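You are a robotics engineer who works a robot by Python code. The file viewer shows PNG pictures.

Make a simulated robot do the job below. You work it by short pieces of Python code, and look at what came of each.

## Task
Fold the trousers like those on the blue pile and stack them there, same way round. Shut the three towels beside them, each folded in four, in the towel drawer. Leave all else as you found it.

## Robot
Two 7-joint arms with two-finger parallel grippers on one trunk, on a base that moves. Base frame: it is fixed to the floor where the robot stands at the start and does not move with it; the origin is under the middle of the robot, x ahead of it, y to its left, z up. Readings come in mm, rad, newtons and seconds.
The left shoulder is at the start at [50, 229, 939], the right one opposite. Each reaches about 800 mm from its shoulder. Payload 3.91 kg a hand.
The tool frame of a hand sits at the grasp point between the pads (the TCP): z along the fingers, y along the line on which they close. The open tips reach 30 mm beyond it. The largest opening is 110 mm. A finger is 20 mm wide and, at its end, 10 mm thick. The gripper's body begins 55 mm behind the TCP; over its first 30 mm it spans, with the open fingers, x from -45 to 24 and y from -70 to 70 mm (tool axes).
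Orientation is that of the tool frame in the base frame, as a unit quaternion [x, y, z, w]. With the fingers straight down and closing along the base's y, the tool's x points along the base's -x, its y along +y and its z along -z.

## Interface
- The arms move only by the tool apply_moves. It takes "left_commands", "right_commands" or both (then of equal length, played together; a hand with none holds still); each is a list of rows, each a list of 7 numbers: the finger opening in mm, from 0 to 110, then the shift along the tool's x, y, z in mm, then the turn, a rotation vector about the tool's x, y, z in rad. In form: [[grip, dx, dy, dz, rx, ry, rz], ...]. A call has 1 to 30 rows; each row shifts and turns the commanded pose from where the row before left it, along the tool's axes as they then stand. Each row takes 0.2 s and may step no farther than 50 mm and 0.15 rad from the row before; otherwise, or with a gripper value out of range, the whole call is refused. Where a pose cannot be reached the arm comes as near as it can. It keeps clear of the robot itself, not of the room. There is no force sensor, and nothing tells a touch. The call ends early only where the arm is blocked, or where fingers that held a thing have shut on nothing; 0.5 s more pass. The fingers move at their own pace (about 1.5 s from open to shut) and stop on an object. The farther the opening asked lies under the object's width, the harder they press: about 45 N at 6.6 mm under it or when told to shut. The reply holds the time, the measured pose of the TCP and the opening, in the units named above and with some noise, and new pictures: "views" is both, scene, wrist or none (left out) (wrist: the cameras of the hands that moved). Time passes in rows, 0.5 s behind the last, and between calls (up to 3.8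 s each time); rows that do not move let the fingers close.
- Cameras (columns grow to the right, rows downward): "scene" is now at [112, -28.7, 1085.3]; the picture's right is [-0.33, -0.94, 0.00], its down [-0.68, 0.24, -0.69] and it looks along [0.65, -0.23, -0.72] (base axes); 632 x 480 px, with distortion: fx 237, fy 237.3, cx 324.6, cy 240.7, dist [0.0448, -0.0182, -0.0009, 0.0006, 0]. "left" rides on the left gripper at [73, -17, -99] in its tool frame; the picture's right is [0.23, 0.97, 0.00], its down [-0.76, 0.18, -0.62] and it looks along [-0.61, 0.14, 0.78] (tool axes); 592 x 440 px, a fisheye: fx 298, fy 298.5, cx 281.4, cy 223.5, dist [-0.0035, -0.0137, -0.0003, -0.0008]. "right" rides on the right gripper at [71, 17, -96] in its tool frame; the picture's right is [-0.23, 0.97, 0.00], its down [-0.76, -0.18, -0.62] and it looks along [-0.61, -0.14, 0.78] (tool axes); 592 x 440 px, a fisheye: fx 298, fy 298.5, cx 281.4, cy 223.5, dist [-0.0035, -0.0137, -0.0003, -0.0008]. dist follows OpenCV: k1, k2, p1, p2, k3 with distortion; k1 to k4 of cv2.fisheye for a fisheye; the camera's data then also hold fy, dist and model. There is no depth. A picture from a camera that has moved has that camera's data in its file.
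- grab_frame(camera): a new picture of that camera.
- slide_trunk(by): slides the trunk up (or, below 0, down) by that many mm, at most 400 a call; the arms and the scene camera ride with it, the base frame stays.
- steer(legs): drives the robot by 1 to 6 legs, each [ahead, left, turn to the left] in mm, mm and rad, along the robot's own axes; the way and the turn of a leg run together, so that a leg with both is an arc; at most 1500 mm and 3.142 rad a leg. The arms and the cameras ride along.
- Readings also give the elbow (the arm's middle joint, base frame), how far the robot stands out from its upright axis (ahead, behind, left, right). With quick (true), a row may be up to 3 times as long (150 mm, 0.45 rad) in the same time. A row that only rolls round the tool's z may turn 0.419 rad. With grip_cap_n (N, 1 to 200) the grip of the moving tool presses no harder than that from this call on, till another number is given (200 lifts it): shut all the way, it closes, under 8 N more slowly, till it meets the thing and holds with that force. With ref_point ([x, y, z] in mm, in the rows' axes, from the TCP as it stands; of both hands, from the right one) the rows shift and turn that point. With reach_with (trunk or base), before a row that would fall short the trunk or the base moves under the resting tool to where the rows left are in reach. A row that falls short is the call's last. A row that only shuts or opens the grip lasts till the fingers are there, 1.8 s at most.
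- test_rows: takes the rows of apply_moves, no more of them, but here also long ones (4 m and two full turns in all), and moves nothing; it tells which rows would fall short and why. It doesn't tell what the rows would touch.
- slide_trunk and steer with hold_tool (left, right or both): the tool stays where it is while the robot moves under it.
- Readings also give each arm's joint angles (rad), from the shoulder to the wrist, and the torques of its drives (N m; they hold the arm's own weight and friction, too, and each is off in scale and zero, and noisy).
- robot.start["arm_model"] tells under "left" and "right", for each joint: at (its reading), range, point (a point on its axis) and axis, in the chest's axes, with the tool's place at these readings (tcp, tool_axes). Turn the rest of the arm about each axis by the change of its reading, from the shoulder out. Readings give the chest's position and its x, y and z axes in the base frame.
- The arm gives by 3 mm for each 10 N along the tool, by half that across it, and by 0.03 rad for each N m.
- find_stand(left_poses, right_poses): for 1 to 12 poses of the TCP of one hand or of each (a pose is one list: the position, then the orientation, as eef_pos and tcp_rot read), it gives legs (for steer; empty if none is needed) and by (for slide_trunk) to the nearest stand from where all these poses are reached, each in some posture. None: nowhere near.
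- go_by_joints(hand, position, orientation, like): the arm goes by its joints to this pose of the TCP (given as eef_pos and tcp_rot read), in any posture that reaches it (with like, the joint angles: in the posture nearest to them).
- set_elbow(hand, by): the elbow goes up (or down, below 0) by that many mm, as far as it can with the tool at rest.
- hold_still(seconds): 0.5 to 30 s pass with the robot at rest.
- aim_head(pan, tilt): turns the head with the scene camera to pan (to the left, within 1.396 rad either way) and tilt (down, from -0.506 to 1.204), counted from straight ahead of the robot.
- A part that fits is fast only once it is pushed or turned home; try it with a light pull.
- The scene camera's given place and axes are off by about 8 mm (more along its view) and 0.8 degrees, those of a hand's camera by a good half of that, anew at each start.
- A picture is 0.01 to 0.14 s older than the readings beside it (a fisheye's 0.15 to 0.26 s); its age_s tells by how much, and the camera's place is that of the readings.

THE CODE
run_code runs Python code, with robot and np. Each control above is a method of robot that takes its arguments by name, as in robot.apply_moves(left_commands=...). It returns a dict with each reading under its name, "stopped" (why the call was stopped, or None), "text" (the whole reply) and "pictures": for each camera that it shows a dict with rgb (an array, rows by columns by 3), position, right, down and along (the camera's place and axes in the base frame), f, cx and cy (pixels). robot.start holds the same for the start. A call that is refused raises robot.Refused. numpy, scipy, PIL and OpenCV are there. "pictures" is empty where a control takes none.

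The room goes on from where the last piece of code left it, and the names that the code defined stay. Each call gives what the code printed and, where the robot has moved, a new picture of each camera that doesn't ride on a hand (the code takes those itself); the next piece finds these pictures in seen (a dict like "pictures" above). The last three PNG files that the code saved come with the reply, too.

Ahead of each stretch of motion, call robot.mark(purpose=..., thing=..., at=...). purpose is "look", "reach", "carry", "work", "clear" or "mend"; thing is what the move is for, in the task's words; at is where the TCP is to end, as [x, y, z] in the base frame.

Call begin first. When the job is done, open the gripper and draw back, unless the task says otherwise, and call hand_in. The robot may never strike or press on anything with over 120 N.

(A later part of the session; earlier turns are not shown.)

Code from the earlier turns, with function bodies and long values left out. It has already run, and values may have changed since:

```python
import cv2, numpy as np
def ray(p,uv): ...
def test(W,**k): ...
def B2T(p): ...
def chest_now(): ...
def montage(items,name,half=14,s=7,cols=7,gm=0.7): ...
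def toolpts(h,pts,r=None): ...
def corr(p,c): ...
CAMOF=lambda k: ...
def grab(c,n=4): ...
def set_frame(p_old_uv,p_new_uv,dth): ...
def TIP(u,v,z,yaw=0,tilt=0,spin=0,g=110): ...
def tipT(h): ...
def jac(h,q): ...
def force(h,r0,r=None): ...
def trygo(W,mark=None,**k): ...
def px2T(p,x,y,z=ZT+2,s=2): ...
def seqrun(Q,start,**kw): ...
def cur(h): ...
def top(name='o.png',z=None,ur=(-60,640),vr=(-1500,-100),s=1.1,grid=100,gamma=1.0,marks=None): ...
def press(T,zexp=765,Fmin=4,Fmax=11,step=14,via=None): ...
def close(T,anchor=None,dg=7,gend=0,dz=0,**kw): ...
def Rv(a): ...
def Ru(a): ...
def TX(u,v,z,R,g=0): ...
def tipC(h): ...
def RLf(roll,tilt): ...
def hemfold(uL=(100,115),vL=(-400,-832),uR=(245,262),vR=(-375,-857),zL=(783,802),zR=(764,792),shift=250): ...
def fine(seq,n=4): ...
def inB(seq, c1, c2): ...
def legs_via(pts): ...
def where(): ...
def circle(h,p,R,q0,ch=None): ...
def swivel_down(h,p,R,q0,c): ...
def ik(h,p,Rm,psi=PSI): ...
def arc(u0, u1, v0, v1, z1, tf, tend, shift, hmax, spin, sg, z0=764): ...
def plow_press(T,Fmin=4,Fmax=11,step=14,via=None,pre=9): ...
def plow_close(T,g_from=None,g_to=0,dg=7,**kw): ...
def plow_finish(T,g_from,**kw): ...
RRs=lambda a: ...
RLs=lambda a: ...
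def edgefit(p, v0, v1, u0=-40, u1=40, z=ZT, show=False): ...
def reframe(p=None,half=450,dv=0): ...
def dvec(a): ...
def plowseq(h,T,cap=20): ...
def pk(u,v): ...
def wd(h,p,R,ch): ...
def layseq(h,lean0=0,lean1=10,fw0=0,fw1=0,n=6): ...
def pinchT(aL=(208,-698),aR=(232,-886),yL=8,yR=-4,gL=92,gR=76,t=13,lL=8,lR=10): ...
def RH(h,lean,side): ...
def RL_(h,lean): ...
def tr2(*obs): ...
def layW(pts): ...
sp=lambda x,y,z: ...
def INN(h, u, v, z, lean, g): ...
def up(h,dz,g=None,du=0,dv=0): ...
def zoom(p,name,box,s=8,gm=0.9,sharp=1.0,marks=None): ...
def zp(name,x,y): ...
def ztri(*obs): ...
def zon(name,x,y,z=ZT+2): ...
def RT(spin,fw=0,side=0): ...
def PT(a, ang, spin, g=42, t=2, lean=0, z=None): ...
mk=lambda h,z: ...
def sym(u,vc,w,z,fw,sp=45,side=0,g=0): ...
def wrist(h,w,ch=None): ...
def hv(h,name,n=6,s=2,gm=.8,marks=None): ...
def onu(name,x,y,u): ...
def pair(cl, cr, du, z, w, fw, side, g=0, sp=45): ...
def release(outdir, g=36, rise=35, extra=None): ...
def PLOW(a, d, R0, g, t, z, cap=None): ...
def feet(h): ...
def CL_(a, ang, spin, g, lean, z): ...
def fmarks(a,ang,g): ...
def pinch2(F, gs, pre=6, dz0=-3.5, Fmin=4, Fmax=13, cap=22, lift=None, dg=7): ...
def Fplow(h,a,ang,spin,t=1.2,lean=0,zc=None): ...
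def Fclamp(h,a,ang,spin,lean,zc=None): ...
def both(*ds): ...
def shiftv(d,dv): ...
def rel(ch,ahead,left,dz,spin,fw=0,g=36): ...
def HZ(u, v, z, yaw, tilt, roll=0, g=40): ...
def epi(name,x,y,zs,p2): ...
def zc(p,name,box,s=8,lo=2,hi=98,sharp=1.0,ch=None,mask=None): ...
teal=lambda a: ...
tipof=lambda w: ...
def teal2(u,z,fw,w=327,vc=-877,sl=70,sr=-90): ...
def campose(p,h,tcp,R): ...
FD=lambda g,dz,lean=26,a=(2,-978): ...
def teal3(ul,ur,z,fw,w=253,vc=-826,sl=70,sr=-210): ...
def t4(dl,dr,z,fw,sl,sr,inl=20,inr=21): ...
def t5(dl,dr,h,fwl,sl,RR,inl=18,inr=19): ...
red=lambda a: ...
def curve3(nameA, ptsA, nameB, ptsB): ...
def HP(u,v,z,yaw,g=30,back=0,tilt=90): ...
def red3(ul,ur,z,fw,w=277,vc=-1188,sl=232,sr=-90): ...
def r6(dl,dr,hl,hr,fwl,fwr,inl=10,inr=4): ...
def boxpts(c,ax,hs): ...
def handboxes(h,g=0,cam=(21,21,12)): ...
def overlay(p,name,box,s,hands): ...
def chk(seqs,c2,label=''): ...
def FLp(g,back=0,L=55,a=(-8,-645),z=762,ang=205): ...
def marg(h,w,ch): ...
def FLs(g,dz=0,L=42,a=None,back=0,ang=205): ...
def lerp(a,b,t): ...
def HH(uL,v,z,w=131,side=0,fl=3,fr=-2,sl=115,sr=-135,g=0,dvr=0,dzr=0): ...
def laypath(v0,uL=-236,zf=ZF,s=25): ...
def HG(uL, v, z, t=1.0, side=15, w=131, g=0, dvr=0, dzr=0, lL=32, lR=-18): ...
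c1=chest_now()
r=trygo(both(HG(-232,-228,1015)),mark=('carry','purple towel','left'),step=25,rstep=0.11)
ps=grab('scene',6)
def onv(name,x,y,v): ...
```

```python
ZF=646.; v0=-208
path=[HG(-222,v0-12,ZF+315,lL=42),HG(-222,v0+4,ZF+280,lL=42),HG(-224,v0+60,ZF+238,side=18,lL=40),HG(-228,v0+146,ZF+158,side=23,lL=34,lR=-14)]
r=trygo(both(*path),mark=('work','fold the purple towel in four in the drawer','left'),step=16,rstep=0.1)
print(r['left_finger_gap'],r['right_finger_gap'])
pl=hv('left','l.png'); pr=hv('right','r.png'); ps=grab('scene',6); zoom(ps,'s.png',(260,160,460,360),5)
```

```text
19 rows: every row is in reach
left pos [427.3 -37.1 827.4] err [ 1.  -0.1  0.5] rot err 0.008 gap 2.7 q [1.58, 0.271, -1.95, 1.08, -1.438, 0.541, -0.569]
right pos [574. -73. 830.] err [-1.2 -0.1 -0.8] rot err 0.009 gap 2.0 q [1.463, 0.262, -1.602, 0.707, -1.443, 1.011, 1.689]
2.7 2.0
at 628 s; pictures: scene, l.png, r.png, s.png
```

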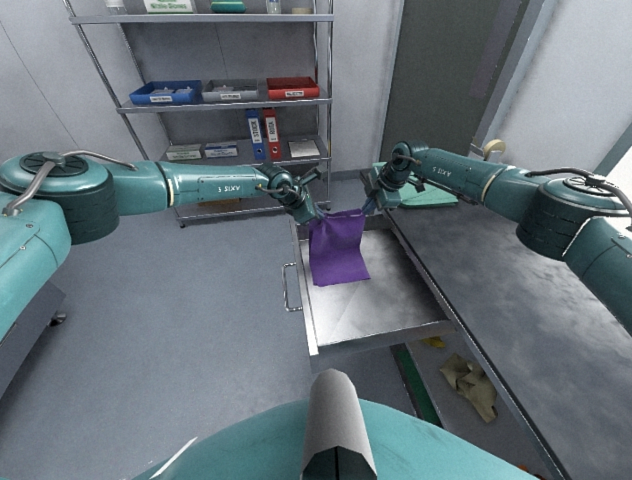

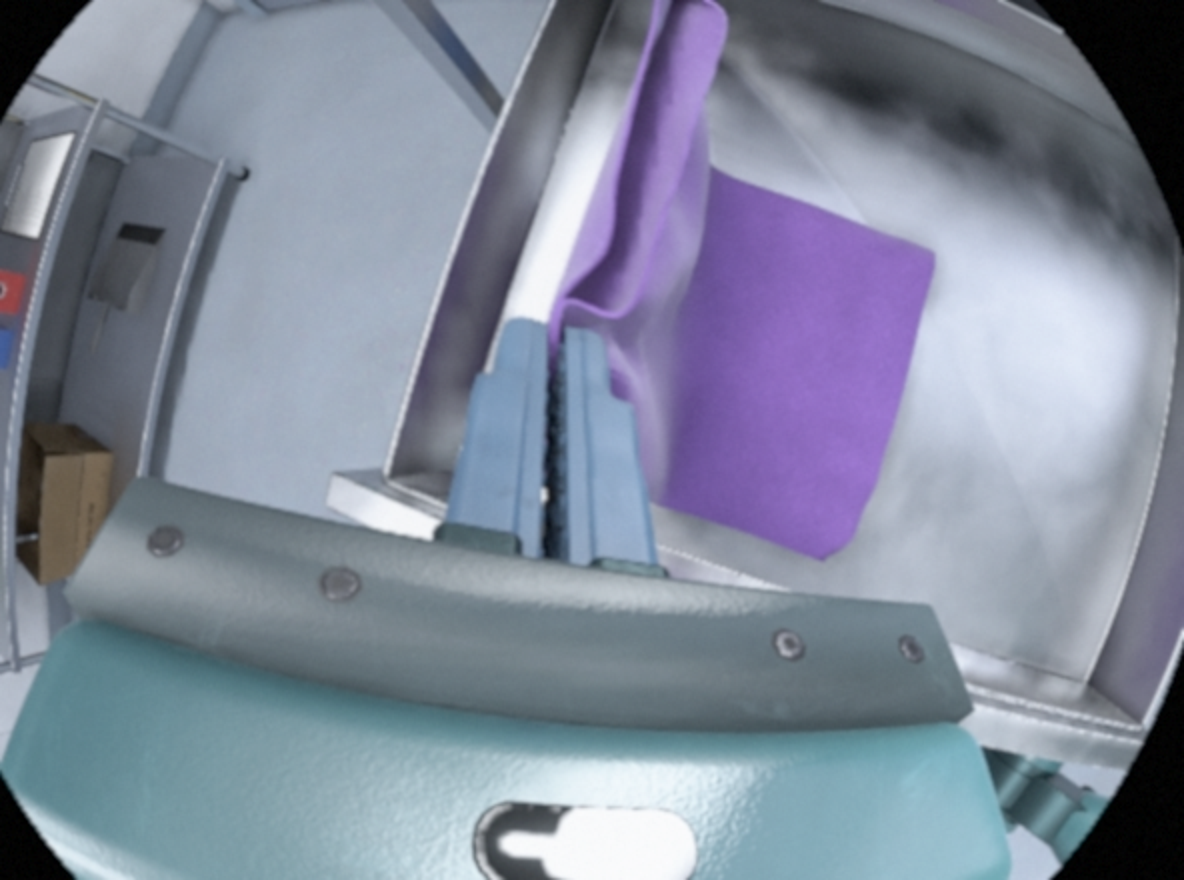

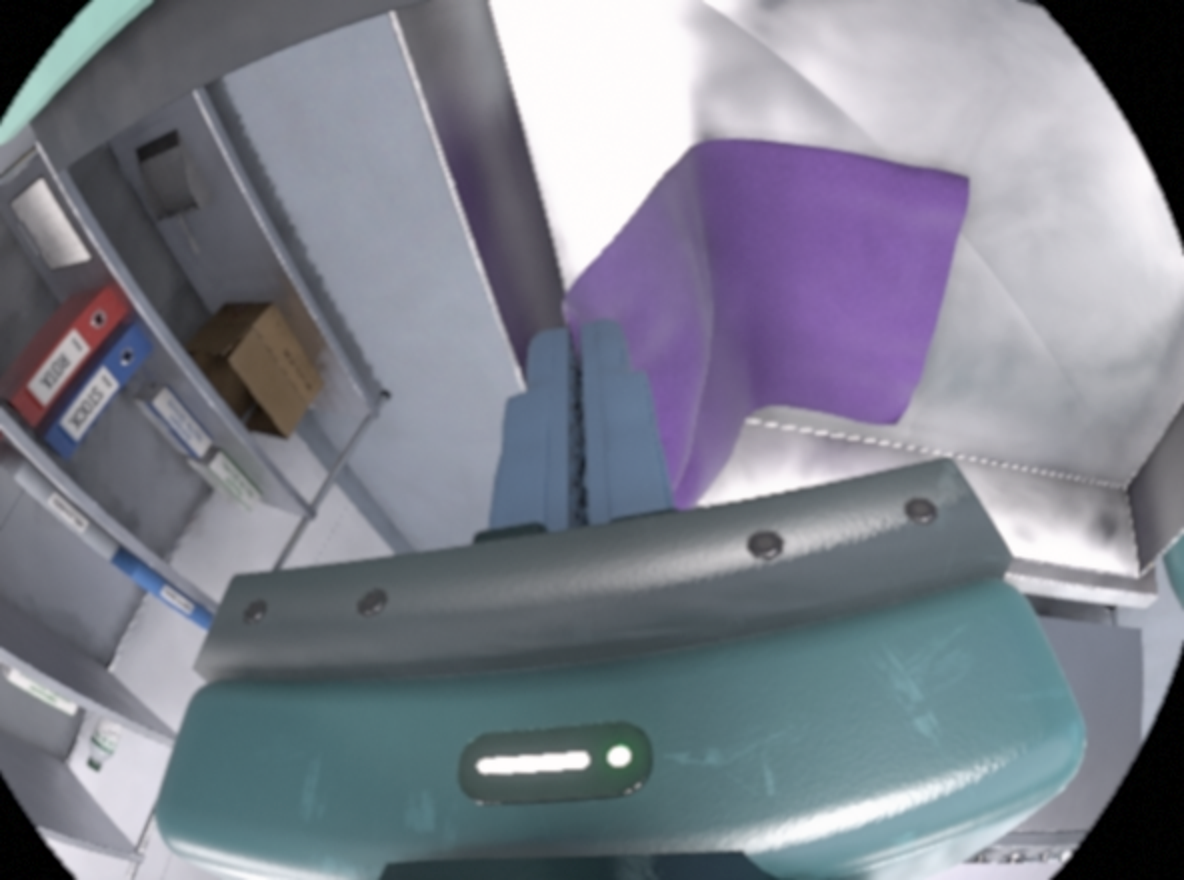

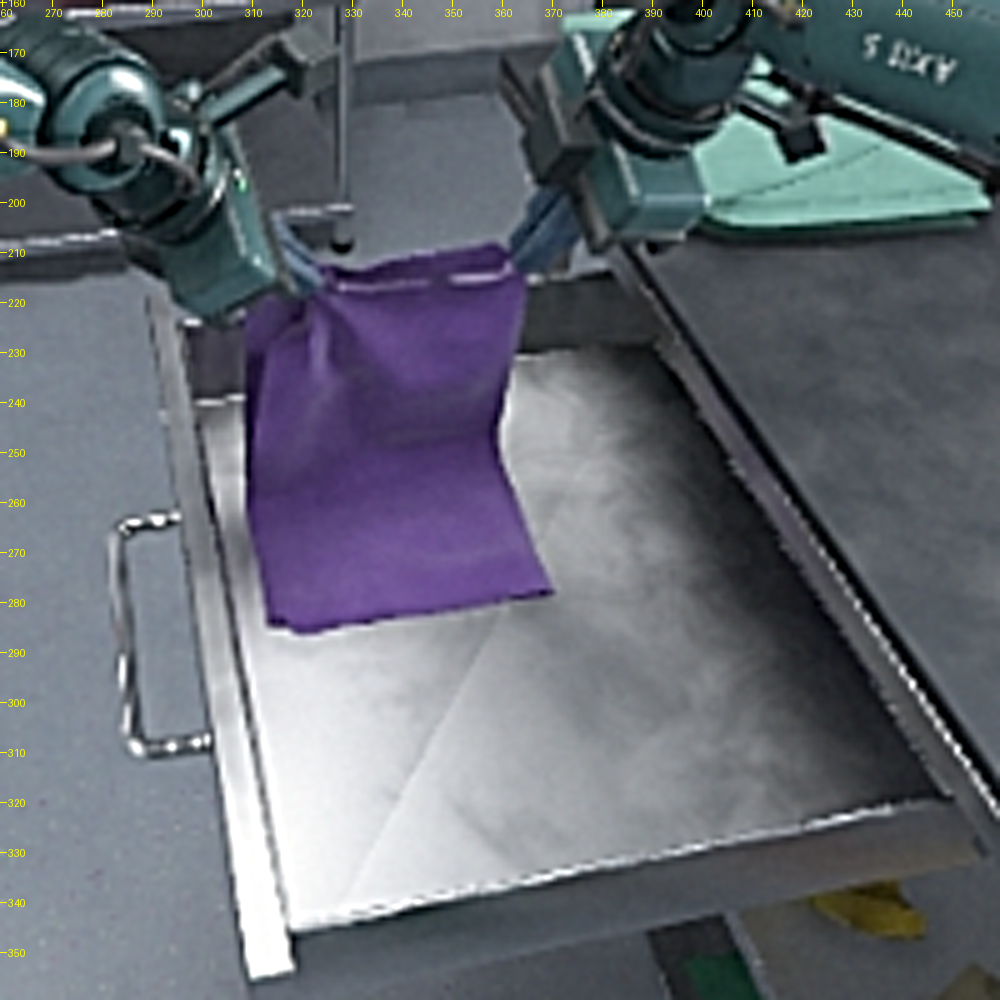

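```python
print('fold corner',ztri(('s.png',555,594),('l.png',935,253),('r.png',969,178)),ztri(('l.png',935,253),('r.png',969,178)))
print('free corner',ztri(('s.png',268,627),('l.png',825,560),('r.png',897,424)),ztri(('l.png',825,560),('r.png',897,424)))
print('free corner 2',ztri(('s.png',303,634),('l.png',852,540),('r.png',906,412)))
print('floor corner',ztri(('l.png',1088,683),('r.png',1127,486)))
for z in (645,):
  print(zon('l.png',712,168,z),zon('r.png',800,143,z),zon('l.png',662,505,z),zon('r.png',770,405,z),zon('s.png',250,520,z),zon('s.png',500,465,z))
print(tipC('left'),tipC('right'))
```

```text
fold corner (array([-103.3, -192. ,  650.5]), [[-0.3, -1.0], [0.1, 2.7], [1.9, -3.0]]) (array([-103.6, -189. ,  657.6]), [[-0.3, -0.1], [0.3, 0.1]])
free corner (array([-273.3, -182. ,  648.1]), [[0.8, -0.5], [1.9, 4.8], [-1.7, -2.3]]) (array([-268.5, -180. ,  655.1]), [[3.0, 1.0], [-2.4, -0.8]])
free corner 2 (array([-257.5, -189.1,  649.7]), [[-0.5, -1.2], [0.4, 2.3], [1.9, -3.1]])
floor corner (array([-289.1, -373.6,  654.2]), [[-0.2, -0.1], [0.1, 0.1]])
[-89.8 -64.1 645. ] [-103.6 -112.   645. ] [-269.9  -90.1  645. ] [-280.9 -101.6  645. ] [-273.1  -95.4  645. ] [-100.5  -80.4  645. ]
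[-226.8  -62.   804.5] [-98.3 -62.6 803.2]
at 628 s; pictures: none, as the robot has not moved
```

```python
ZF=650.; v0=-190
def HE(uL,v,z,t,side,w=130,g=0,dvr=0,dzr=0):
    return HH(uL,v,z,w=w,side=side,fl=4+t*30,fr=-3-t*11,sl=123+t*49,sr=-143-t*30,g=g,dvr=dvr,dzr=dzr)
path=[HE(-232,v0+92,ZF+130,.75,17),HE(-238,v0+58,ZF+104,.5,11),HE(-242,v0+33,ZF+72,.25,5),HE(-245,v0+19,ZF+34,0.05,1)]
test(both(*path,HE(-245,v0+14,ZF+8,0,0)))
r=trygo(both(*path),mark=('work','fold the purple towel in four in the drawer','left'),step=16,rstep=0.1)
print(r['left_finger_gap'],r['right_finger_gap'],tipC('left'),tipC('right'))
pl=hv('left','l.png'); pr=hv('right','r.png'); ps=grab('scene',6); zoom(ps,'s.png',(280,200,420,330),7)
```

```text
11 rows: every row is in reach
13 rows: every row is in reach
left pos [ 398.  -130.8  713.6] err [-1.1  0.2 -0.3] rot err 0.005 gap 2.7 q [1.436, 0.03, -1.997, 0.866, -1.351, 1.063, -1.508]
right pos [ 529.1 -162.9  714.1] err [-0.9 -0.3  0.2] rot err 0.006 gap 2.0 q [1.349, 0.234, -1.761, 0.833, -1.515, 1.204, 1.346]
2.7 2.0 [-246.  -170.9  683.8] [-116.  -171.4  684.2]
at 631 s; pictures: scene, l.png, r.png, s.png
```

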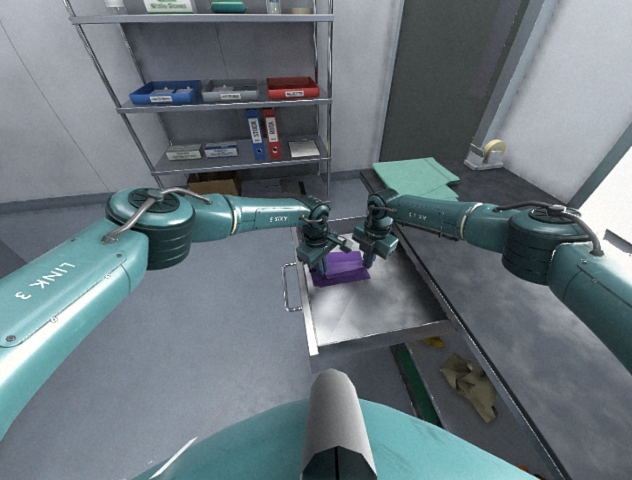

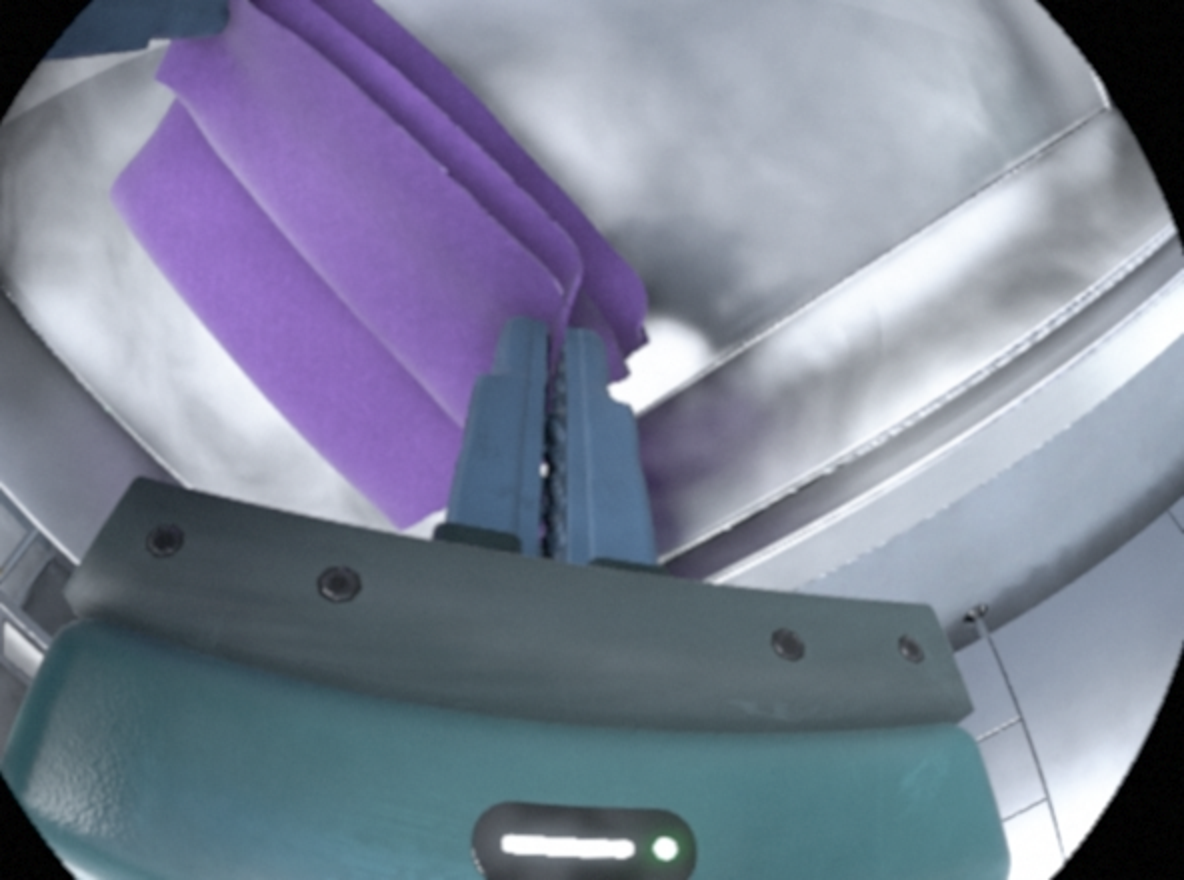

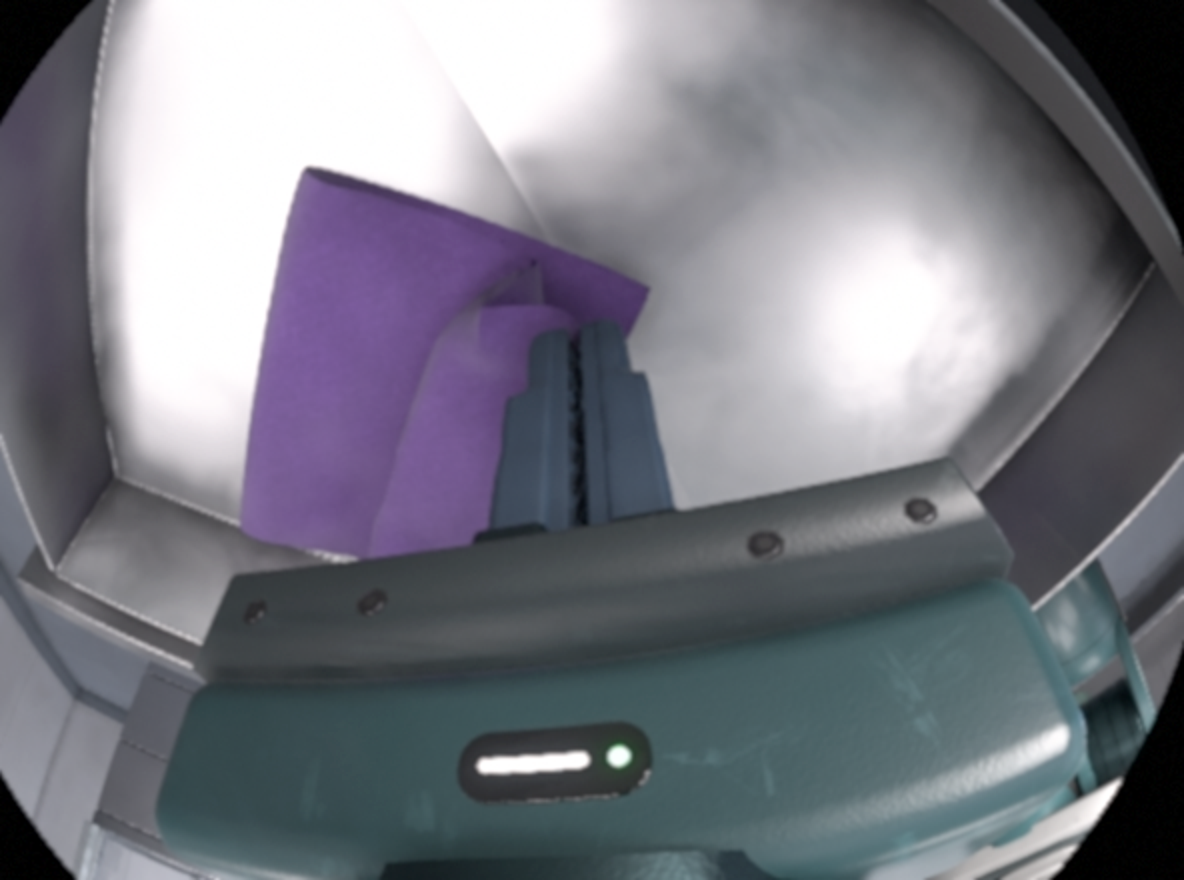

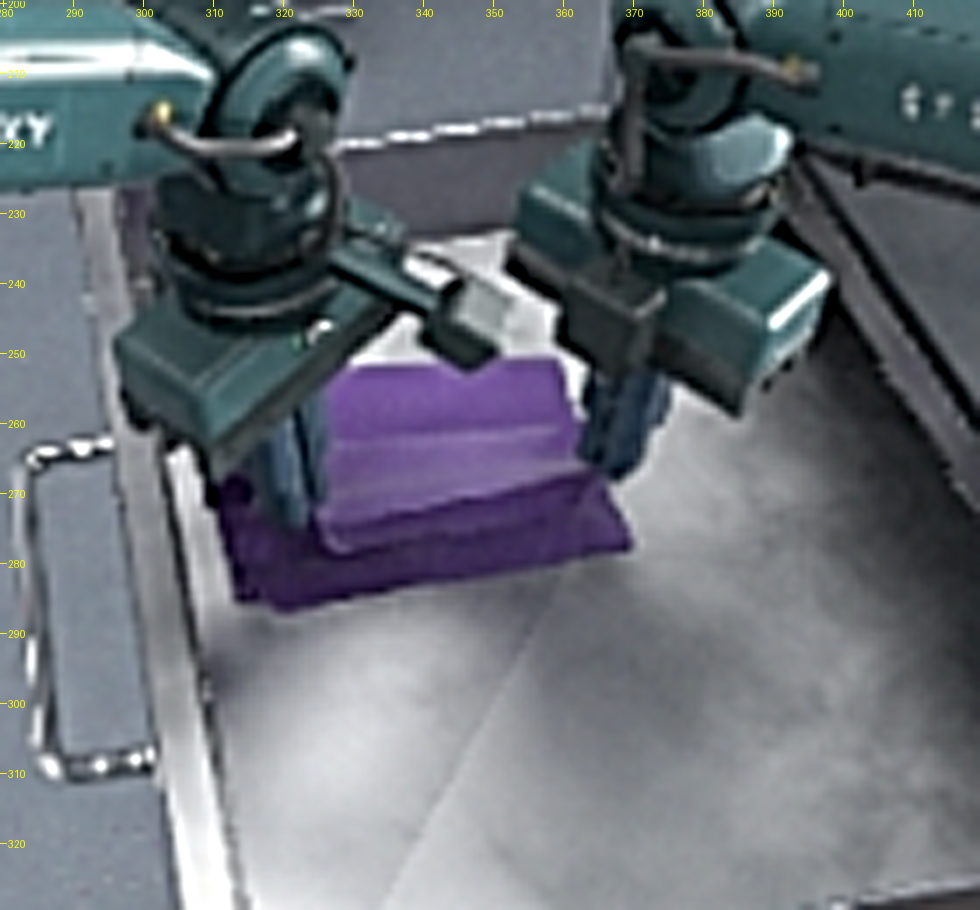

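```python
print('fold R',ztri(('s.png',556,358),('l.png',111,190),('r.png',306,168)))
print('fold L',ztri(('l.png',403,528),('r.png',243,528)))
print('bottom corner R',ztri(('s.png',633,548),('r.png',650,289)))
print('bottom corner L',ztri(('s.png',283,612),('l.png',647,305)),ztri(('s.png',235,600),('l.png',647,340)))
print('ridge R',ztri(('l.png',157,75),('r.png',480,308)),ztri(('l.png',176,99),('r.png',535,262)))
print('floor corners',ztri(('l.png',1108,106),('r.png',968,505)))
for z in (640,645,650,655): print(z,zon('r.png',116,476,z),zon('l.png',1108,106,z),zon('l.png',640,412,z),zon('r.png',1152,262,z),zon('l.png',5,290,z))
```

```text
fold R (array([-101. ,  -80.8,  652.2]), [[0.7, 0.4], [-1.6, 6.0], [3.3, 0.1]])
fold L (array([-271.8,  -68.7,  657.1]), [[-1.0, 2.5], [1.8, -1.1]])
bottom corner R (array([-104. , -190.4,  646.9]), [[-0.3, -0.1], [1.2, -0.7]])
bottom corner L (array([-258.6, -194. ,  648.6]), [[-0.4, -0.3], [0.0, -2.2]]) (array([-273.8, -182.6,  641.8]), [[0.8, 0.6], [-0.4, 4.5]])
ridge R (array([-112.1, -145. ,  679.9]), [[-1.7, 4.4], [5.0, -0.8]]) (array([-108.5, -145.4,  663.2]), [[3.6, -14.0], [-15.5, 3.6]])
floor corners (array([-153.5, -259.7,  755.7]), [[-279.5, -215.4], [-77.3, 110.7]])
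640 [-299.   25.  640.] [-293.4 -383.7  640. ] [-292.4 -166.3  640. ] [  19.1 -384.7  640. ] [-49.1  22.2 640. ]
645 [-291.6   20.3  645. ] [-290.9 -379.2  645. ] [-289.9 -167.9  645. ] [  17.5 -377.8  645. ] [-53.5  15.2 645. ]
650 [-284.1   15.5  650. ] [-288.3 -374.7  650. ] [-287.4 -169.6  650. ] [  15.8 -370.8  650. ] [-57.9   8.2 650. ]
655 [-276.7   10.8  655. ] [-285.8 -370.2  655. ] [-284.9 -171.3  655. ] [  14.2 -363.9  655. ] [-62.3   1.1 655. ]
at 631 s; pictures: none, as the robot has not moved
```

```python
ZF=644.; v0=-190
path=[HE(-241,v0+32,ZF+105,.25,6),HE(-237,v0+70,ZF+152,.5,15),HE(-234,v0+118,ZF+163,.75,25),HE(-234,v0+160,ZF+133,.9,33)]
print([[float(round(marg(h,w[h],chest_now()),2)) for h in w] for w in path])
r=trygo(both(*path),mark=('mend','slack in the purple towel','left'),step=17,rstep=0.1)
if r:
    print(r['left_finger_gap'],r['right_finger_gap'],tipC('left'),tipC('right'))
    pl=hv('left','l.png'); pr=hv('right','r.png'); ps=grab('scene',6); zoom(ps,'s.png',(280,180,420,310),7)
```

```text
[[0.58, 0.75], [0.66, 0.78], [0.69, 0.74], [0.64, 0.64]]
15 rows: every row is in reach
left pos [429.7  -9.9 799.5] err [ 0.4 -0.3  0.9] rot err 0.003 gap 2.7 q [1.578, 0.182, -2.112, 1.007, -1.749, 0.422, -0.298]
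right pos [573.4 -44.6 802. ] err [-0.3 -0.2  0.5] rot err 0.005 gap 2.0 q [1.401, 0.225, -1.637, 0.677, -1.527, 0.768, 1.686]
2.7 2.0 [-233.5  -30.3  777.9] [-104.4  -30.4  777.4]
at 634 s; pictures: scene, l.png, r.png, s.png
```

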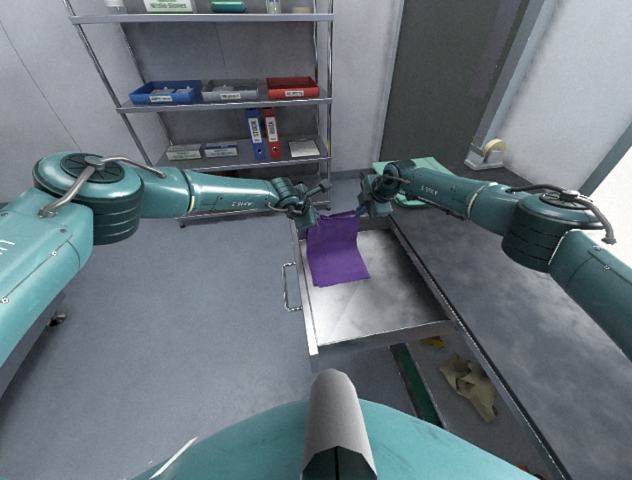

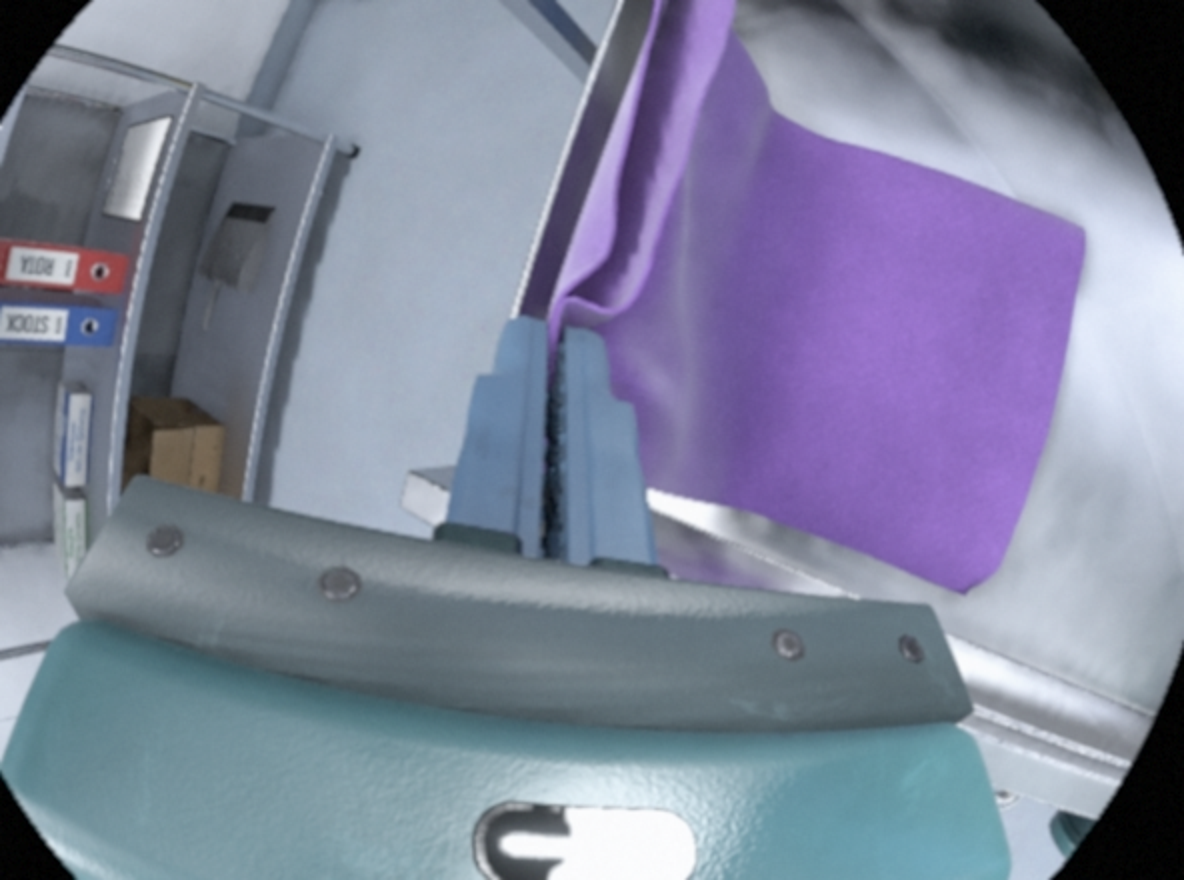

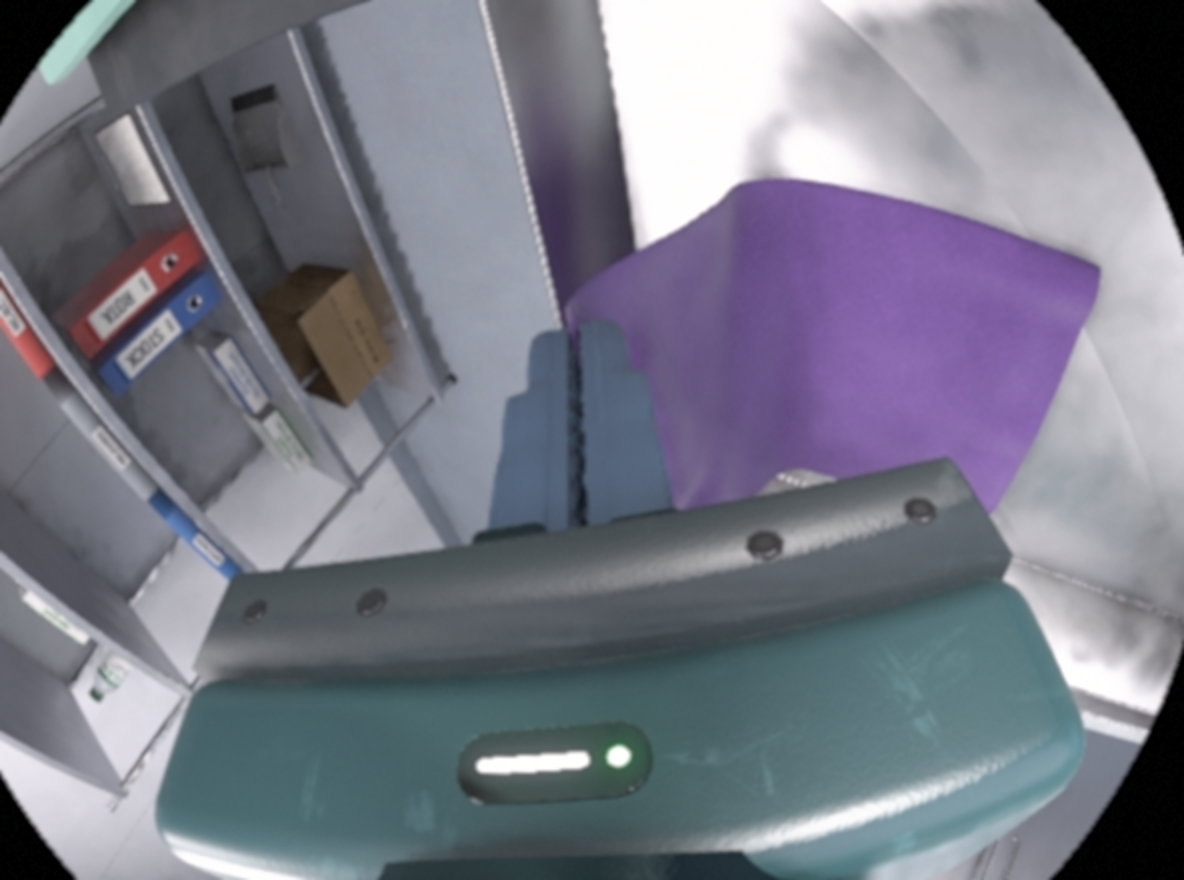

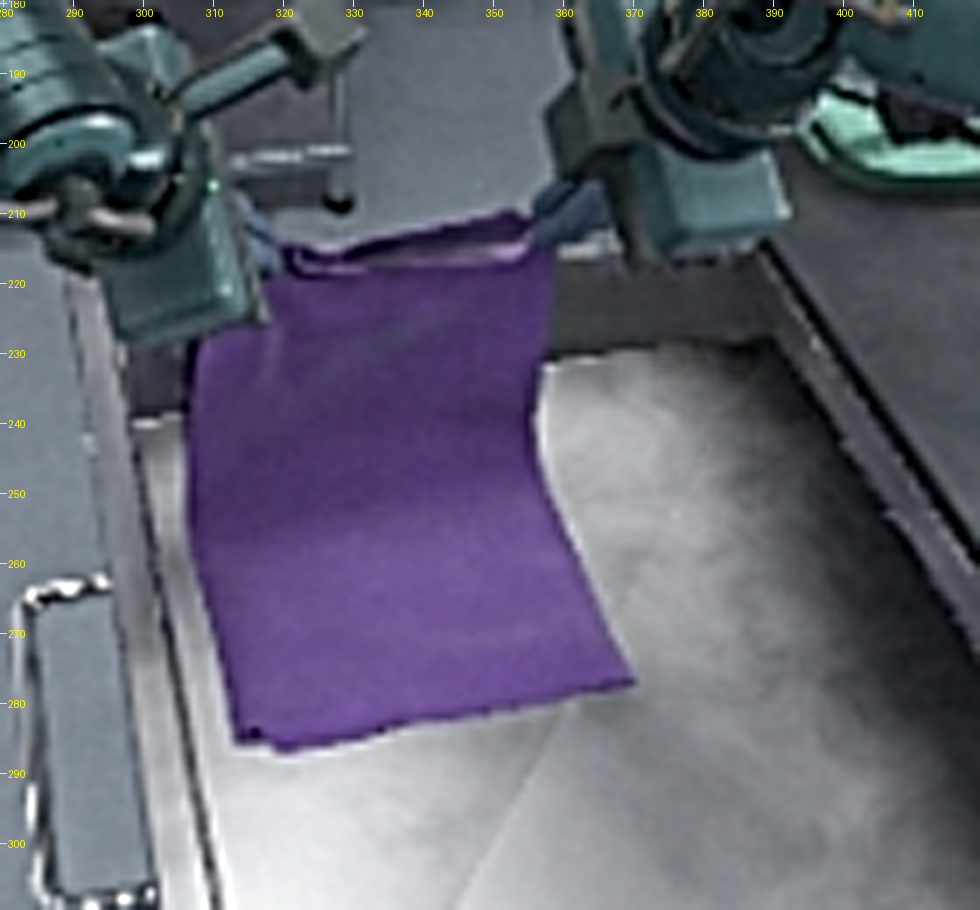

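```python
curve3('r.png',[(1100,268),(1000,232),(900,200),(850,188),(800,180),(745,183),(715,207),(680,230),(640,252),(580,287)],'s.png',[(636,683),(590,580),(550,500),(536,440),(543,370),(553,270),(555,240)])
print()
curve3('l.png',[(965,593),(900,566),(830,540),(780,522),(740,510),(700,500),(655,490)],'s.png',[(235,743),(215,640),(192,545),(186,440),(190,370)])
```

```text
(1100, 268) -> [-104.3 -184.6  653.5] [628. 665.] res 0.1
(1000, 232) -> [-104.5 -140.1  653.3] [594. 590.] res 0.2
(900, 200) -> [-104.5  -98.9  649.6] [565. 531.] res 0.1
(850, 188) -> [-104.8  -78.3  648.6] [551. 502.] res 0.1
(800, 180) -> [-103.5  -58.8  652.7] [542. 468.] res 0.1
(745, 183) -> [-101.6  -40.6  667.9] [538. 420.] res 0.1
(715, 207) -> [-100.6  -37.3  693. ] [542. 376.] res 0.1
(680, 230) -> [-99.1 -33.1 715.4] [547. 333.] res 0.2
(640, 252) -> [-97.4 -28.  734.3] [551. 295.] res 0.2
(580, 287) -> [-95.7 -21.3 758.5] [555. 244.] res 0.1

(965, 593) -> [-273.3 -182.3  640.4] [235. 743.] res 3.8
(900, 566) -> [-274.1 -151.8  620.7] [230. 716.] res 0.1
(830, 540) -> [-274.2 -114.3  626.6] [216. 644.] res 0.0
(780, 522) -> [-275.   -88.8  627.6] [206. 601.] res 0.1
(740, 510) -> [-276.1  -69.2  632.1] [197. 565.] res 0.1
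(700, 500) -> [-275.7  -52.5  648.2] [190. 517.] res 0.0
(655, 490) -> [-273.9  -37.9  673.1] [187. 457.] res 0.1
at 634 s; pictures: none, as the robot has not moved
```

```python
path=[HE(-235,v0+160,ZF+124,.85,31),HE(-237,v0+118,ZF+123,.7,23),HE(-240,v0+78,ZF+108,.5,14),HE(-243,v0+46,ZF+80,.3,7),HE(-245,v0+24,ZF+48,.12,3),HE(-246,v0+15,ZF+24,0.03,0)]
r=trygo(both(*path),mark=('work','fold the purple towel in four in the drawer','left'),step=17,rstep=0.1)
if r:
    print(r['left_finger_gap'],r['right_finger_gap'],tipC('left'),tipC('right'))
    pl=hv('left','l.png'); pr=hv('right','r.png'); ps=grab('scene',6); zoom(ps,'s.png',(280,200,420,330),7)
```

```text
13 rows: every row is in reach
left pos [ 397.5 -134.3  697.7] err [-0.1 -0.  -0.2] rot err 0.005 gap 2.7 q [1.405, -0.002, -2.011, 0.806, -1.333, 1.072, -1.552]
right pos [ 528.2 -166.4  697.4] err [ 0.1 -0.7 -0.5] rot err 0.003 gap 2.0 q [1.326, 0.208, -1.777, 0.782, -1.503, 1.201, 1.314]
2.7 2.0 [-246.2 -175.   667.8] [-115.8 -175.7  667.5]
at 637 s; pictures: scene, l.png, r.png, s.png
```

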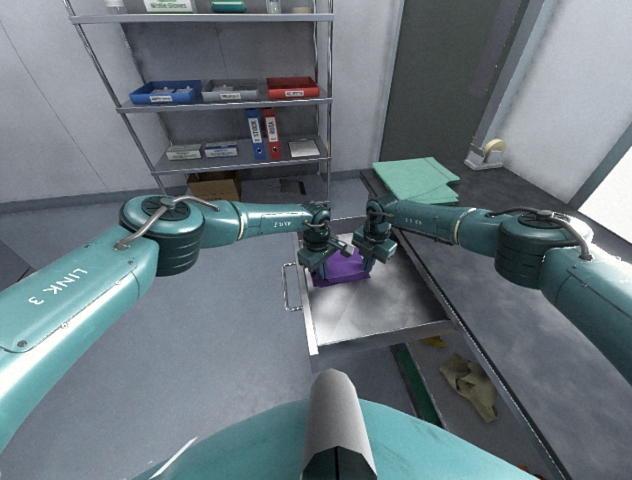

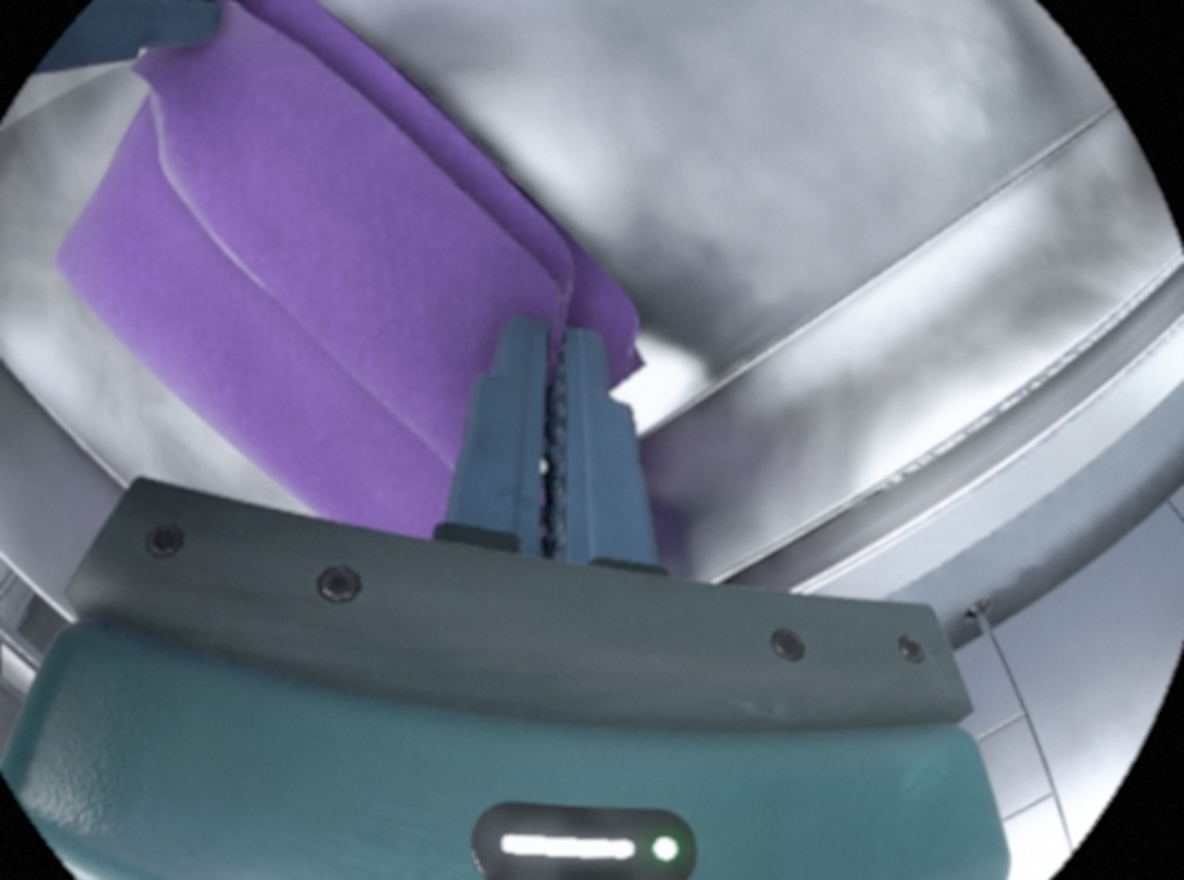

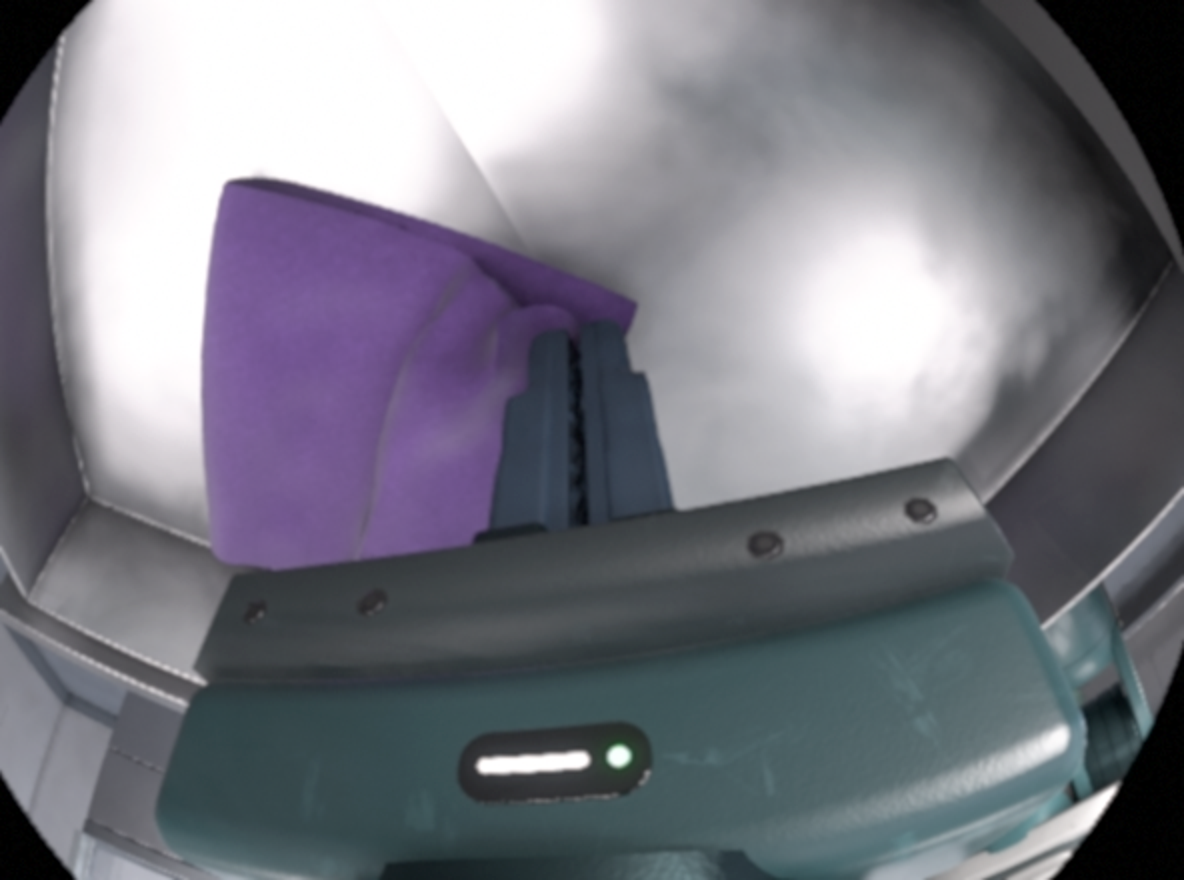

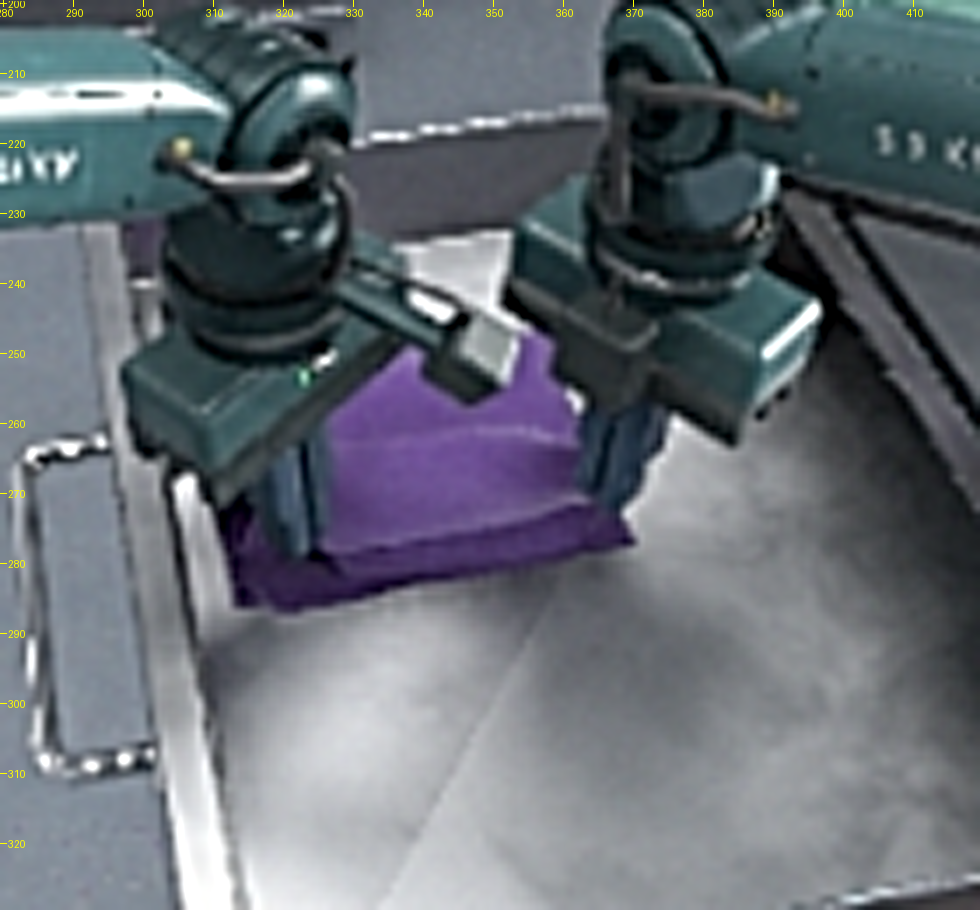

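```python
print('fold R',ztri(('l.png',57,263),('r.png',226,182)), zon('r.png',226,182,654),zon('l.png',57,263,654))
print('fold L',zon('r.png',215,555,654))
print('bottom corner R',ztri(('s.png',636,545),('r.png',638,303)))
print('bottom corner L',ztri(('s.png',283,612),('l.png',638,322)))
curve3('r.png',[(470,262),(440,305),(405,360),(385,420),(368,500),(360,545)],'l.png',[(150,92),(160,160),(210,230),(280,305),(370,390),(455,470),(520,540)])
print(ztri(('l.png',133,68),('r.png',520,305)))
zc(pr,'a.png',(180,100,330,220),7); zc(pl,'b.png',(20,0,200,150),6)
```

```text
fold R (array([-103.6,  -68.6,  655. ]), [[-0.5, 1.3], [1.7, -0.7]]) [-104.7  -67.1  654. ] [-103.  -69.  654.]
fold L [-281.1  -64.3  654. ]
bottom corner R (array([-102.9, -189.5,  646.6]), [[-0.4, -0.2], [2.1, -1.1]])
bottom corner L (array([-257.9, -195.2,  647.8]), [[-0.1, -0.0], [0.0, -0.5]])
(470, 262) -> [-108.4 -140.4  650.6] [152. 102.] res 0.2
(440, 305) -> [-120.9 -136.5  656.2] [157. 139.] res 0.3
(405, 360) -> [-140.2 -131.8  658.7] [183. 192.] res 0.1
(385, 420) -> [-162.  -130.9  661.4] [225. 246.] res 0.2
(368, 500) -> [-196.  -131.9  664.9] [306. 330.] res 0.1
(360, 545) -> [-220.1 -132.7  666.4] [370. 390.] res 0.2
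(array([-106.9, -155. ,  668.7]), [[0.5, -1.6], [-1.8, 0.3]])
at 637 s; pictures: a.png, b.png
```

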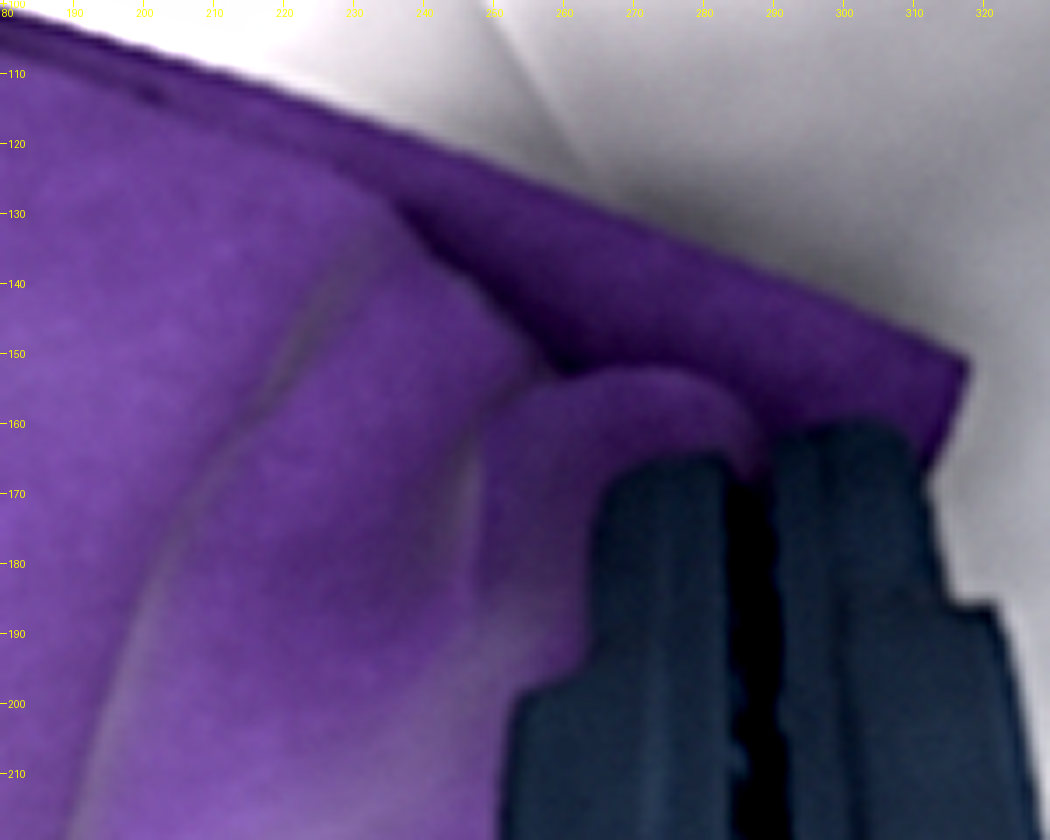

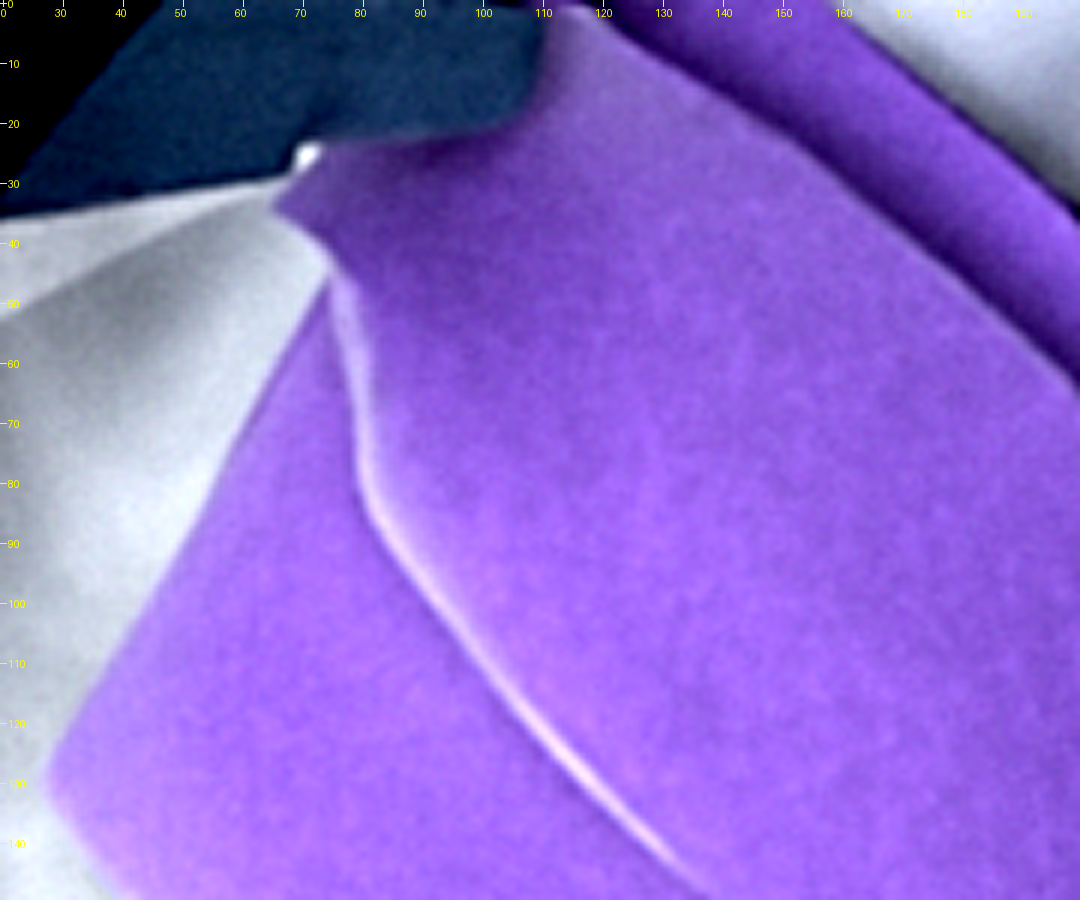

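```python
path=[HE(-243,v0+36,ZF+68,.15,4),HE(-239,v0+85,ZF+125,.4,14),HE(-236,v0+132,ZF+150,.6,26),HE(-235,v0+160,ZF+134,.65,32),
      HE(-237,v0+138,ZF+120,.55,26),HE(-240,v0+100,ZF+85,.35,16),HE(-243,v0+60,ZF+48,.15,6),HE(-245,v0+32,ZF+24,.03,1),HE(-246,v0+17,ZF+15,0,0)]
print([[float(round(marg(h,w[h],chest_now()),2)) for h in w] for w in path])
r=trygo(both(*path),mark=('mend','ridge in the purple towel','left'),step=17,rstep=0.1)
if r:
    print(r['left_finger_gap'],r['right_finger_gap'],tipC('left'),tipC('right'))
    pl=hv('left','l.png'); pr=hv('right','r.png'); ps=grab('scene',6); zoom(ps,'s.png',(280,200,420,330),7)
```

```text
[[0.5, 0.66], [0.59, 0.68], [0.62, 0.68], [0.58, 0.61], [0.58, 0.62], [0.52, 0.59], [0.43, 0.55], [0.38, 0.56], [0.4, 0.6]]
24 rows: every row is in reach
left pos [ 398.2 -132.8  688.9] err [-0.3 -0.4 -0. ] rot err 0.004 gap 2.7 q [1.37, -0.03, -2.0, 0.74, -1.349, 1.082, -1.602]
right pos [ 528.5 -163.9  688.6] err [ 0.  -0.2 -0.4] rot err 0.006 gap 2.0 q [1.293, 0.178, -1.749, 0.719, -1.527, 1.199, 1.265]
2.7 2.0 [-246.3 -173.4  659. ] [-116.  -173.2  658.6]
at 642 s; pictures: scene, l.png, r.png, s.png
```

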